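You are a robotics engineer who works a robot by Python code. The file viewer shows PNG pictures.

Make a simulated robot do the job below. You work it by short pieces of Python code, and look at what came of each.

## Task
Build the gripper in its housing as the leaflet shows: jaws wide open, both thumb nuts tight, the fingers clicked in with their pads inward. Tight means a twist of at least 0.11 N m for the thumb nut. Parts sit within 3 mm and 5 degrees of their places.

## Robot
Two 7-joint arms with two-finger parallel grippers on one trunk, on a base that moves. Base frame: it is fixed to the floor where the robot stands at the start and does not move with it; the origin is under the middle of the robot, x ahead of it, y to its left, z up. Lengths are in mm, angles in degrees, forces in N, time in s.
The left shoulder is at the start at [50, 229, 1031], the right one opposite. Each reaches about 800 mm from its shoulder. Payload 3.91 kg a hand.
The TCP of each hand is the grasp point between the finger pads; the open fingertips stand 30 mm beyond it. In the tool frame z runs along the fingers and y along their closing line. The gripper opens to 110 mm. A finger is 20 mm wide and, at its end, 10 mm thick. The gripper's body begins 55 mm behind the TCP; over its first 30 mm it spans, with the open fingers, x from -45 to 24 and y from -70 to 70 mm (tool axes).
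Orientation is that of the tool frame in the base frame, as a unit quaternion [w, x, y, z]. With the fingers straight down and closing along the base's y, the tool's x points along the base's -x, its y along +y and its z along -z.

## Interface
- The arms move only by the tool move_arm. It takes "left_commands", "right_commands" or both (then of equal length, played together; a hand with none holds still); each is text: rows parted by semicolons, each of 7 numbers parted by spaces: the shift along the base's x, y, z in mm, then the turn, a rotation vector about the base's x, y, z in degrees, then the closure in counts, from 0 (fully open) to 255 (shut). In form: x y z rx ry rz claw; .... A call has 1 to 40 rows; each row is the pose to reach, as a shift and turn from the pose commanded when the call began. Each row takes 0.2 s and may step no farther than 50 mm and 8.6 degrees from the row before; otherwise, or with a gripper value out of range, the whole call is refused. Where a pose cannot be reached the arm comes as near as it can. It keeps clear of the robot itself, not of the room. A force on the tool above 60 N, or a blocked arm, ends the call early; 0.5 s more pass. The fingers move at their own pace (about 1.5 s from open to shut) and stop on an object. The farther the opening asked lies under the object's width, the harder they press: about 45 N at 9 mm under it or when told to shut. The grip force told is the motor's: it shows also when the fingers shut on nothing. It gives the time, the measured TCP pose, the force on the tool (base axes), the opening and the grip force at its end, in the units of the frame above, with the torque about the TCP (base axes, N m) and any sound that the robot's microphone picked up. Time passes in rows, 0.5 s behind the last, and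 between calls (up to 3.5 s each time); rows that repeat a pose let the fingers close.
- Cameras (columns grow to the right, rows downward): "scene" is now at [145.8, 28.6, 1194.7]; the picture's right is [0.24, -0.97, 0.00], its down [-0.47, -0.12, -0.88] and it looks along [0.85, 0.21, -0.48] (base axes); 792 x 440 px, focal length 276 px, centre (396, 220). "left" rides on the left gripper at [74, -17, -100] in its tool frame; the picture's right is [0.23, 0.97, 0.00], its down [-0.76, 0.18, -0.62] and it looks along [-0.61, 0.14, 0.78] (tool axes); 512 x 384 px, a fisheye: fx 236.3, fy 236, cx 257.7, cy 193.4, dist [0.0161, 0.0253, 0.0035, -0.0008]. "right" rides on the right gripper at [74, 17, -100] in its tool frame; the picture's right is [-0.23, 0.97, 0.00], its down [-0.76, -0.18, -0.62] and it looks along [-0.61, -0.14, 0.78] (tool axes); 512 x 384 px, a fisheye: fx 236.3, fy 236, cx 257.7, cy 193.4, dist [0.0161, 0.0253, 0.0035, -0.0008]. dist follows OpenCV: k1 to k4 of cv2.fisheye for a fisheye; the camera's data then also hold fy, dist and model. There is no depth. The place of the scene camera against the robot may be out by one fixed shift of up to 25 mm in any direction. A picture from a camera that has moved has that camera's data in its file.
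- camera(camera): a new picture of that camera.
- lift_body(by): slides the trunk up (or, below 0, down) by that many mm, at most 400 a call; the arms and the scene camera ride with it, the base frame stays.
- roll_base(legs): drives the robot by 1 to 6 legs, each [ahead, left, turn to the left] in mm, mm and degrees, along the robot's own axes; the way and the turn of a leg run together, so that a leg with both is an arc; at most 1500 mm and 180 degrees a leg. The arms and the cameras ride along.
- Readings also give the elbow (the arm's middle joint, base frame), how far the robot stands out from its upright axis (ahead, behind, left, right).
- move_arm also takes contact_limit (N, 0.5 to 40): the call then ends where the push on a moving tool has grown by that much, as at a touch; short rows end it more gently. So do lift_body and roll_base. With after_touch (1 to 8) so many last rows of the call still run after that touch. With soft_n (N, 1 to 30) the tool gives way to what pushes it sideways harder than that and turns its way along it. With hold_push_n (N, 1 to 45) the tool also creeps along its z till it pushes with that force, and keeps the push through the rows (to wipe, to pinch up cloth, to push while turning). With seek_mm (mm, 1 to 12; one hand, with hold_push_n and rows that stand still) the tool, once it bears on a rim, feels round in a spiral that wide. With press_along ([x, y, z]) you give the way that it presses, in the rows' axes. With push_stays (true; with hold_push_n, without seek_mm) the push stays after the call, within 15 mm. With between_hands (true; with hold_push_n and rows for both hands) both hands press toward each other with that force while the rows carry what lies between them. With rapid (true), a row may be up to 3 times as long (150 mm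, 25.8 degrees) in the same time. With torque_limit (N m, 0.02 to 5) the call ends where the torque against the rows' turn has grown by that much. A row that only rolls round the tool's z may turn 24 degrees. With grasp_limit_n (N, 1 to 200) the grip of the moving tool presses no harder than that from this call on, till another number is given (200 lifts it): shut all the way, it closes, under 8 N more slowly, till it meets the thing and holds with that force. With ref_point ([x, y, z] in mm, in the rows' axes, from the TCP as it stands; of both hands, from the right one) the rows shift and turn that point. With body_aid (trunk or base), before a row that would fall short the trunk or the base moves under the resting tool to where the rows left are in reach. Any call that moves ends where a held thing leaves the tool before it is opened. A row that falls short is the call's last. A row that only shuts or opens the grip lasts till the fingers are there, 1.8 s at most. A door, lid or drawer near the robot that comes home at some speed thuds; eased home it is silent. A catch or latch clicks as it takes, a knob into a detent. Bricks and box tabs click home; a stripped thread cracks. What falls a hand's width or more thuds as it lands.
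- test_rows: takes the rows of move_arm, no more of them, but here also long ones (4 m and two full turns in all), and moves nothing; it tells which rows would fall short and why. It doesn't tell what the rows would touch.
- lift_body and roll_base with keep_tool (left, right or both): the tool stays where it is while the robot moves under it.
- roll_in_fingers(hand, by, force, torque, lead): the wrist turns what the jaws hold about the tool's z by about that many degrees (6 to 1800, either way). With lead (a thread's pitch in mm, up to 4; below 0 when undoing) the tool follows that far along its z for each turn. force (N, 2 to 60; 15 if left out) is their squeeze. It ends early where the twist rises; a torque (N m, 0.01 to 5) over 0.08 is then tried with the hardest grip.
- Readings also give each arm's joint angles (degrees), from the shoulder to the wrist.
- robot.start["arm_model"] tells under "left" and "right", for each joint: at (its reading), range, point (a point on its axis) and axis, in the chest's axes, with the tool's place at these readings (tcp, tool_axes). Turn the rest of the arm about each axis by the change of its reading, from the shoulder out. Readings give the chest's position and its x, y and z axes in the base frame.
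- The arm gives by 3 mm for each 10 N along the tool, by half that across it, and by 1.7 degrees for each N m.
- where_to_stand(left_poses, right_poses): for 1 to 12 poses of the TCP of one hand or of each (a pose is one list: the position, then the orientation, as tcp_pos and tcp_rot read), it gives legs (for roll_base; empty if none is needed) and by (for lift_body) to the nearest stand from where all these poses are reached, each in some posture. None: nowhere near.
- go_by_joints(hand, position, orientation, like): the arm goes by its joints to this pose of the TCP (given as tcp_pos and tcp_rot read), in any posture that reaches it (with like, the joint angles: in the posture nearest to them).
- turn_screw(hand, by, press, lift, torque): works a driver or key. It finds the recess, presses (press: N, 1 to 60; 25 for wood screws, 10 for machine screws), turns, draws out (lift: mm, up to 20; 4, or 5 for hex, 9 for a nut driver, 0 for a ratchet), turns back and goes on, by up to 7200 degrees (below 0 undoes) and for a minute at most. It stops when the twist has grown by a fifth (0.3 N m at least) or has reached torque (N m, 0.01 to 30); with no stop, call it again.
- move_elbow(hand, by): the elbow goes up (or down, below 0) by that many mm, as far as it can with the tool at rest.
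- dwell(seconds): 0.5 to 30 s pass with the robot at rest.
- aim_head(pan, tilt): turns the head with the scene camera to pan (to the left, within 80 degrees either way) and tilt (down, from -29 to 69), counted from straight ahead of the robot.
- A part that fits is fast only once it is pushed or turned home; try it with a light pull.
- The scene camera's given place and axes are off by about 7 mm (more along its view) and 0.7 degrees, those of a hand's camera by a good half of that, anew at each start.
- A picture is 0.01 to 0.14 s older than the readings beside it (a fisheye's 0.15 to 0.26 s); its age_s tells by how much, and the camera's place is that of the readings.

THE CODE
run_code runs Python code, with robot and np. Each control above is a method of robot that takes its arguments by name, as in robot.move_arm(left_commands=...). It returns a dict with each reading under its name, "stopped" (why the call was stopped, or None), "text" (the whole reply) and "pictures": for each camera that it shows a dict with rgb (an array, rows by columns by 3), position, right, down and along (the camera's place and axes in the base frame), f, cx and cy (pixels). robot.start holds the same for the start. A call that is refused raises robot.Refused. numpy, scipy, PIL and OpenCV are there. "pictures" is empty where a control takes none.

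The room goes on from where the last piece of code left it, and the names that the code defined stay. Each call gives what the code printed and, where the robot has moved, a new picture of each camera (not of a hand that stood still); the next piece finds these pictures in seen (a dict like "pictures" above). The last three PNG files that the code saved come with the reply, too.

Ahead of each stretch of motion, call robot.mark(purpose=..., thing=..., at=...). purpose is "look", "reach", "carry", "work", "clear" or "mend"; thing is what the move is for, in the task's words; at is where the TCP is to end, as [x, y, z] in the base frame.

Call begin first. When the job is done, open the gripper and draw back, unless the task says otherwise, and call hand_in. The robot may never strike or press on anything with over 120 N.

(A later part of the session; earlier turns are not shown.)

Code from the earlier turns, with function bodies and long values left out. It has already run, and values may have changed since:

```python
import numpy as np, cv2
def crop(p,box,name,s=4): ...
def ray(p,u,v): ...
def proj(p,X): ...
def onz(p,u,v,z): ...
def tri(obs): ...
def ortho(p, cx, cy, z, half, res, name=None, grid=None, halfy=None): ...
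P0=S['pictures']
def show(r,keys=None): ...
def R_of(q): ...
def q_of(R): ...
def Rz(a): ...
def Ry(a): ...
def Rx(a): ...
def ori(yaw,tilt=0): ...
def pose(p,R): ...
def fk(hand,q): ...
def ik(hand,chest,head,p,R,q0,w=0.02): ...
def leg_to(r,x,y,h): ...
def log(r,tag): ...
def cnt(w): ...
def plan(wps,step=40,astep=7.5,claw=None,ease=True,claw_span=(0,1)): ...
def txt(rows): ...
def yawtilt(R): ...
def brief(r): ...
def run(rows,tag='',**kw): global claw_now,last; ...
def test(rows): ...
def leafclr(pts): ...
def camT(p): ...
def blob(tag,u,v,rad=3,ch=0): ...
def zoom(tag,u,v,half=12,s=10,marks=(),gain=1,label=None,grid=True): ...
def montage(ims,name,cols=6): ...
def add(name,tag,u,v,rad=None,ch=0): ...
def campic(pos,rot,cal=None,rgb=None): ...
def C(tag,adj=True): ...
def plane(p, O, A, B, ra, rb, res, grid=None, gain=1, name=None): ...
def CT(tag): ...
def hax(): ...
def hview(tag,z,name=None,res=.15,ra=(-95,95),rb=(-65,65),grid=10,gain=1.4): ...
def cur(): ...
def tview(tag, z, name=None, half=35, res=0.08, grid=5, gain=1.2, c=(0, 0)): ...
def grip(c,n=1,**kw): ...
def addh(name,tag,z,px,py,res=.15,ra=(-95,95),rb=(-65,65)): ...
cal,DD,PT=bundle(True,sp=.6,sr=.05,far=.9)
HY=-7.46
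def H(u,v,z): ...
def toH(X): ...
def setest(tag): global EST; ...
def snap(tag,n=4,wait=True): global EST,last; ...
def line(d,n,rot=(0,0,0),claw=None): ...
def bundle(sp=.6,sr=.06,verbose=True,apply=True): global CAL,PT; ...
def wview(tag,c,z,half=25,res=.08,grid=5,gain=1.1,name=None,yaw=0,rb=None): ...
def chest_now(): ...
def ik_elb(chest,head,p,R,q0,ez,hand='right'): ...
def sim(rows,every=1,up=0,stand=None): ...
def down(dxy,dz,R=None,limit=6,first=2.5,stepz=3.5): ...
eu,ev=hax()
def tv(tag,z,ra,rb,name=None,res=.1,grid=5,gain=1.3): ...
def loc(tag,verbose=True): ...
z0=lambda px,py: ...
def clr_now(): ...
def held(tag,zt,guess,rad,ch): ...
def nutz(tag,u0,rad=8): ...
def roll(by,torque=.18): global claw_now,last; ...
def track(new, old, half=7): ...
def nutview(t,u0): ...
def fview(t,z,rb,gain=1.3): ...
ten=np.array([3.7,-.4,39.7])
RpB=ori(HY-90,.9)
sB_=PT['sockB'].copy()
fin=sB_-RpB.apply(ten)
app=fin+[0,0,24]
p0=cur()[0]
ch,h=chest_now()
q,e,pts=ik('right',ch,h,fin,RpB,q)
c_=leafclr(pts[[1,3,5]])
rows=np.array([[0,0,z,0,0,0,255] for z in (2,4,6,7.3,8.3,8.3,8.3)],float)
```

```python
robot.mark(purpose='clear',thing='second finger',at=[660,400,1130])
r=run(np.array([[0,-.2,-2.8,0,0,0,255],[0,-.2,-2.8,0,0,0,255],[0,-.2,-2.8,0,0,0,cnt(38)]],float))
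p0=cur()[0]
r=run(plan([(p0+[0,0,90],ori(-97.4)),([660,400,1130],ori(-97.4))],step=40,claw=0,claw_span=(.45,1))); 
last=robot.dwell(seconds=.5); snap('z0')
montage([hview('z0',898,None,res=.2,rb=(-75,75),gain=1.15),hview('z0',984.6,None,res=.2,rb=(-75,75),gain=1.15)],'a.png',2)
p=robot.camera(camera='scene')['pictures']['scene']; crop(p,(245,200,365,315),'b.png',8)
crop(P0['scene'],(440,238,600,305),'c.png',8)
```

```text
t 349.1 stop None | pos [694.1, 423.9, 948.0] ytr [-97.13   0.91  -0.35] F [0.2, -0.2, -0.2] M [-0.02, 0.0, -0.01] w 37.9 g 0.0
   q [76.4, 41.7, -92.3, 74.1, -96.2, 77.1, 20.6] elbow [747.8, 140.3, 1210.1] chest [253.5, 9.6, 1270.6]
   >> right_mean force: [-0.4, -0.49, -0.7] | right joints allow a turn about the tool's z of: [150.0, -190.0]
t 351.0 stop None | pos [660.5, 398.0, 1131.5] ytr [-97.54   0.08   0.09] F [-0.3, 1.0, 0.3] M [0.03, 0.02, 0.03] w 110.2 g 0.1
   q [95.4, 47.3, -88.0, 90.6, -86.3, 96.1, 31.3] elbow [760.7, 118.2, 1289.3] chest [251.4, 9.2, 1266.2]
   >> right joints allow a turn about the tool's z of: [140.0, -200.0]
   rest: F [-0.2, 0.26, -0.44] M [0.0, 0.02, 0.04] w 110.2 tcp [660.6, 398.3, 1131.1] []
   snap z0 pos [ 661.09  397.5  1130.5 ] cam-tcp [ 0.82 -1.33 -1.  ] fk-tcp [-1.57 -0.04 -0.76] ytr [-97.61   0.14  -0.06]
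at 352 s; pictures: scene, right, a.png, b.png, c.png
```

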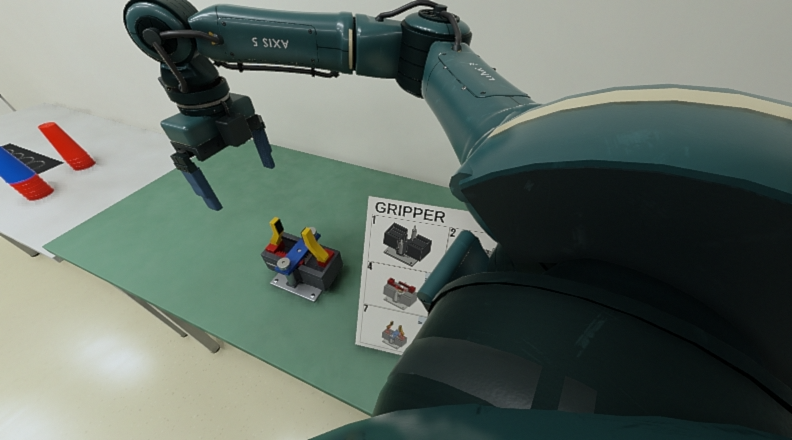

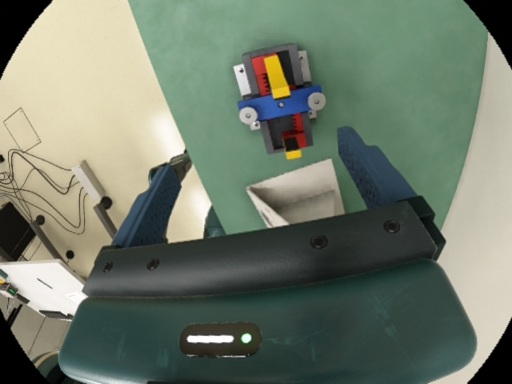

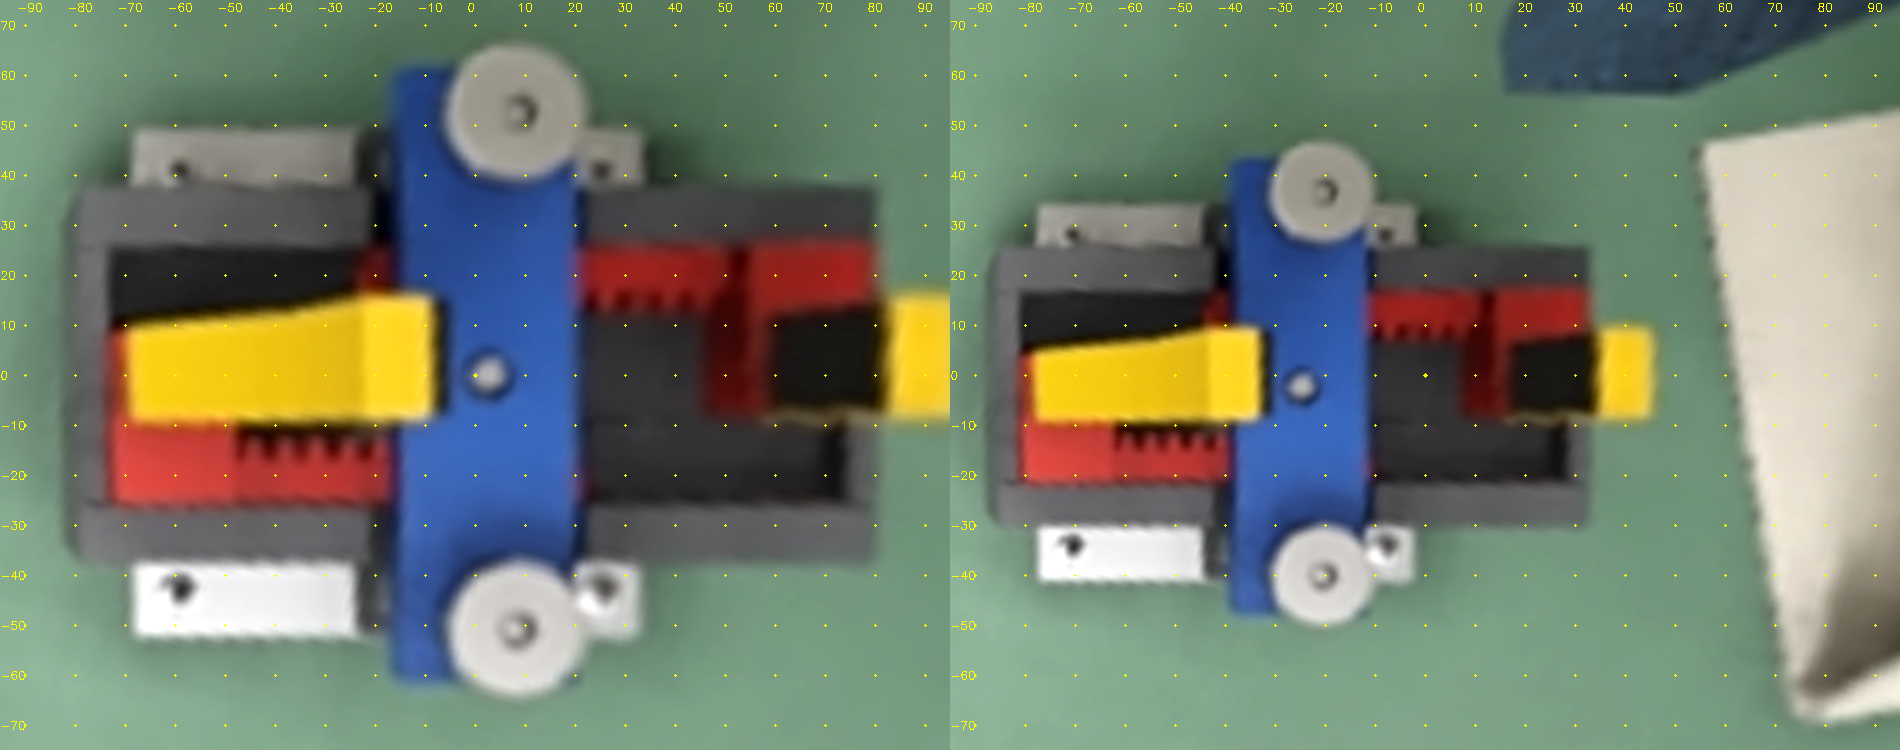

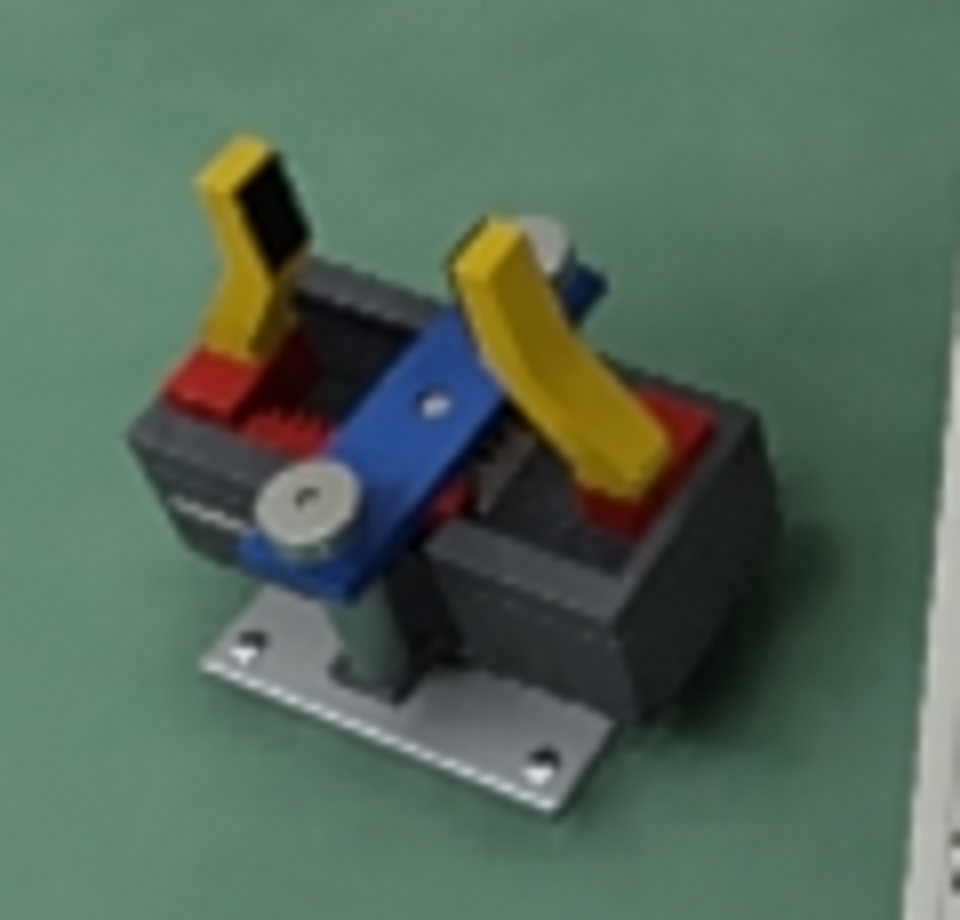

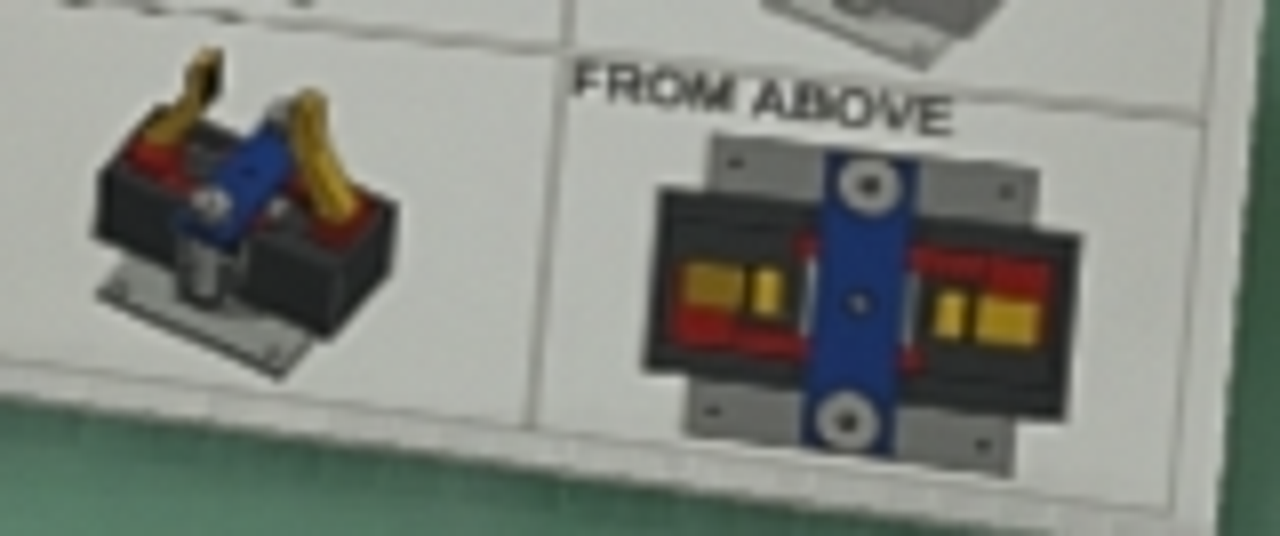

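```python
from PIL import Image
r1 = robot.camera(camera="scene")
r2 = robot.camera(camera="right")
ps = r1["pictures"]["scene"]; pr = r2["pictures"]["right"]
Image.fromarray(np.asarray(ps["rgb"]).astype(np.uint8)).resize((1584,880), Image.LANCZOS).save("final_scene.png")
Image.fromarray(np.asarray(pr["rgb"]).astype(np.uint8)).resize((1536,1152), Image.LANCZOS).save("final_right.png")
print(r2["text"][:1500])
```

```text
taken
at 352 s; pictures: final_scene.png, final_right.png
```

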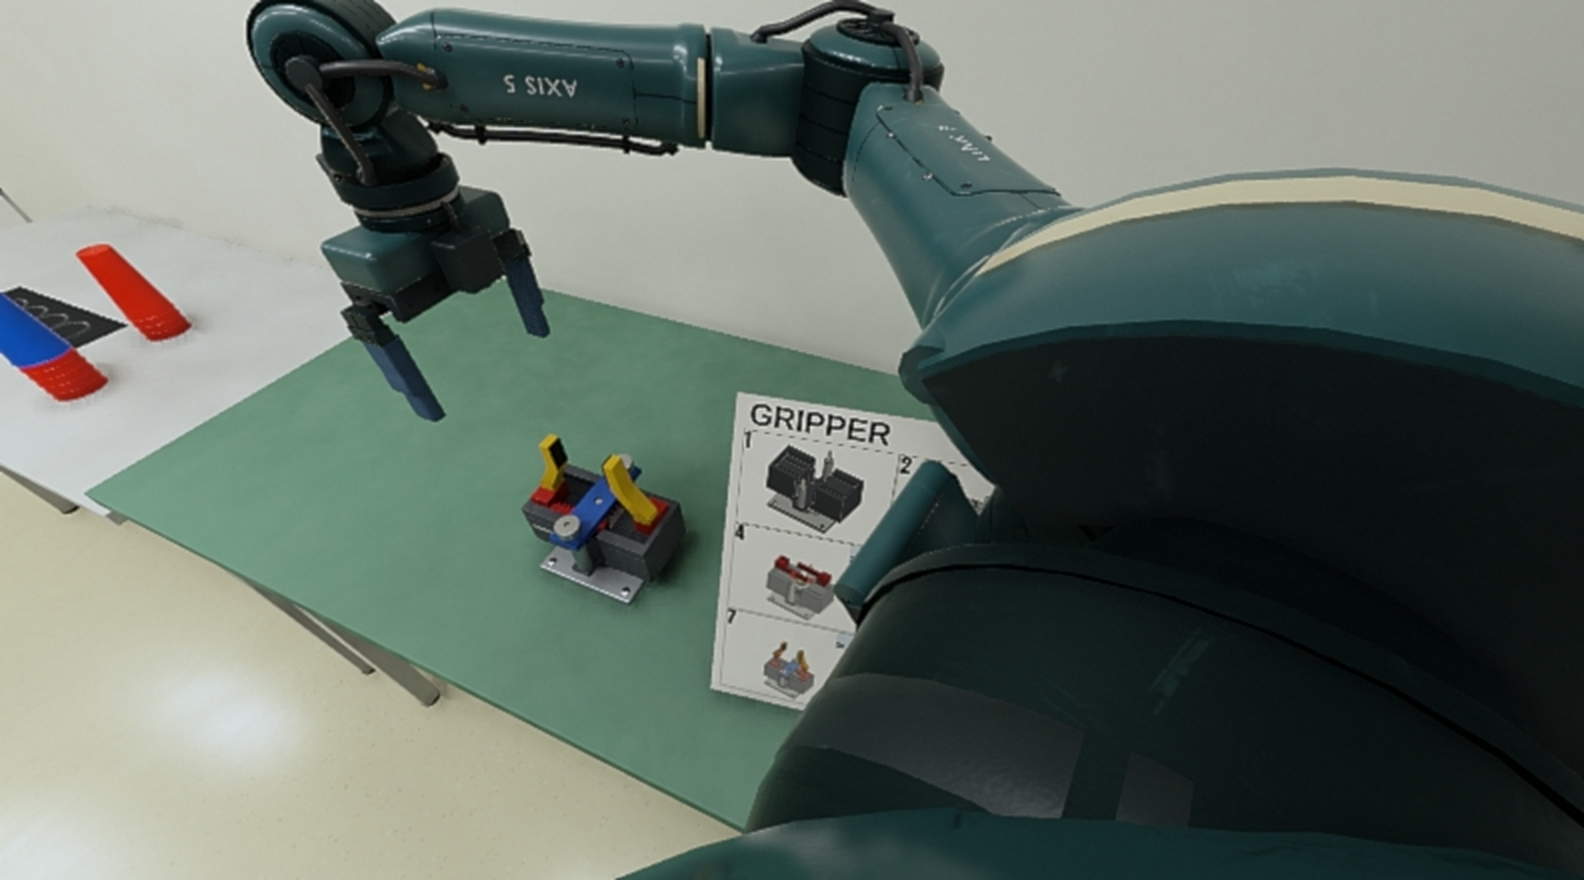

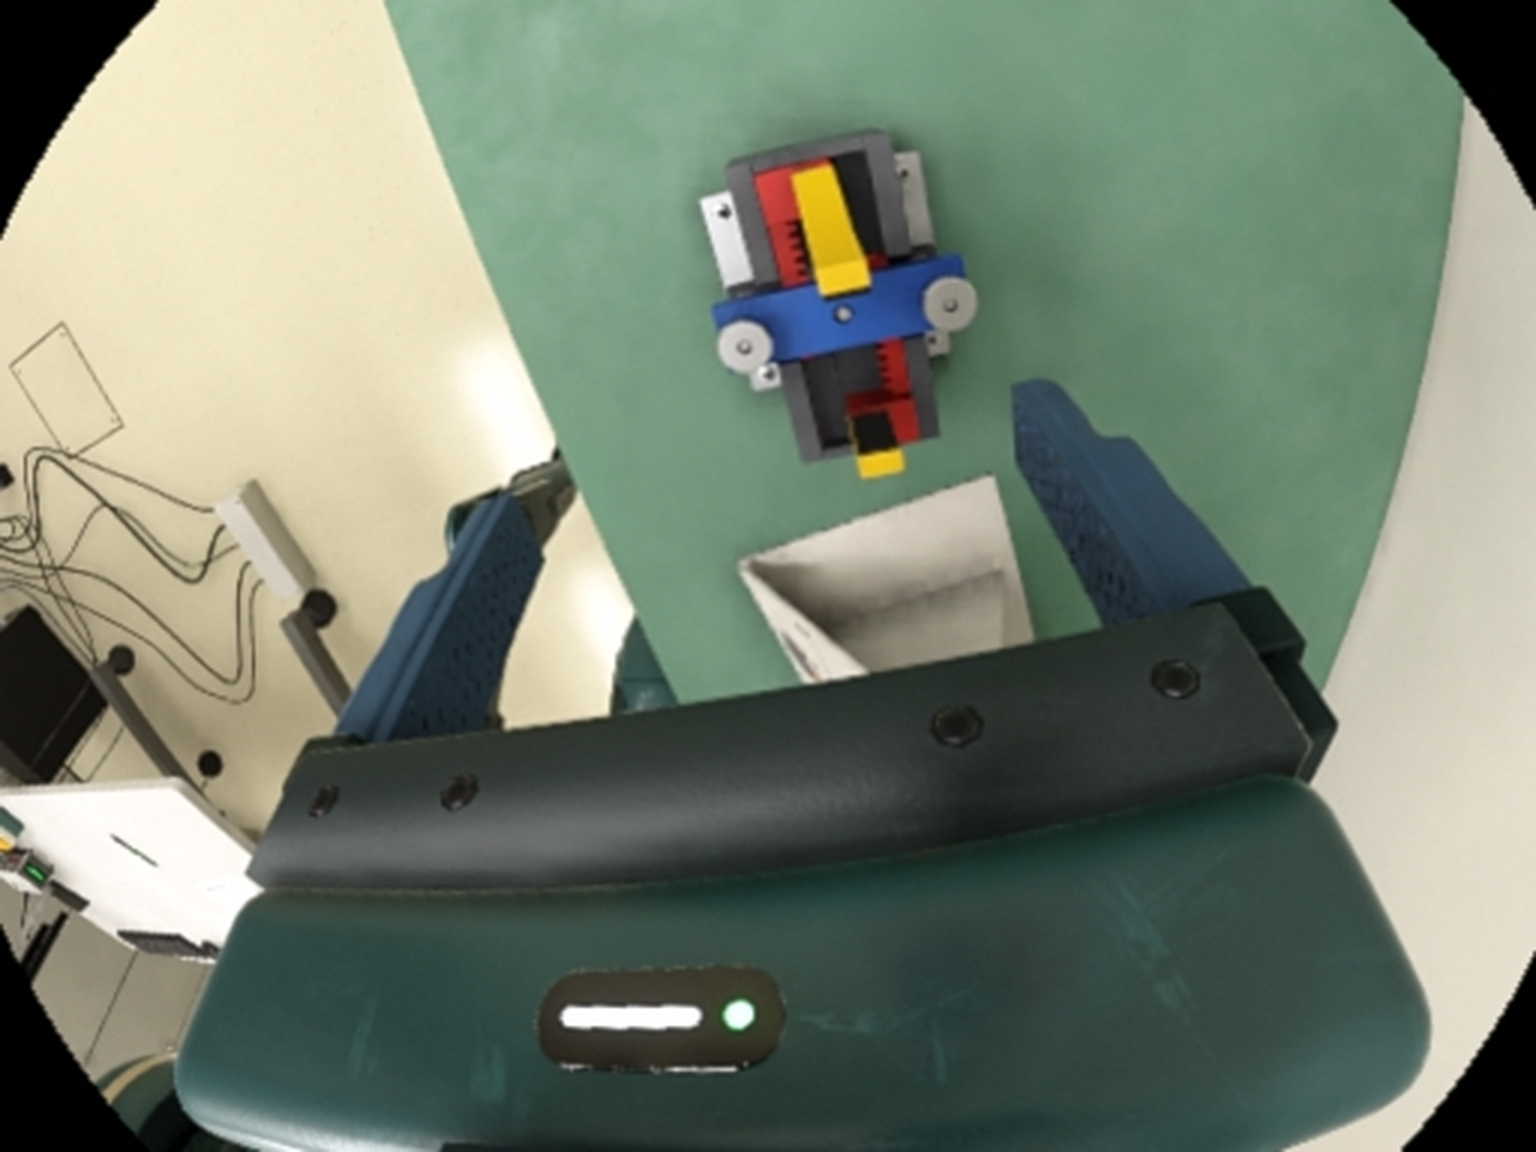

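Request:
hand_in()

```text
Handed in.
```

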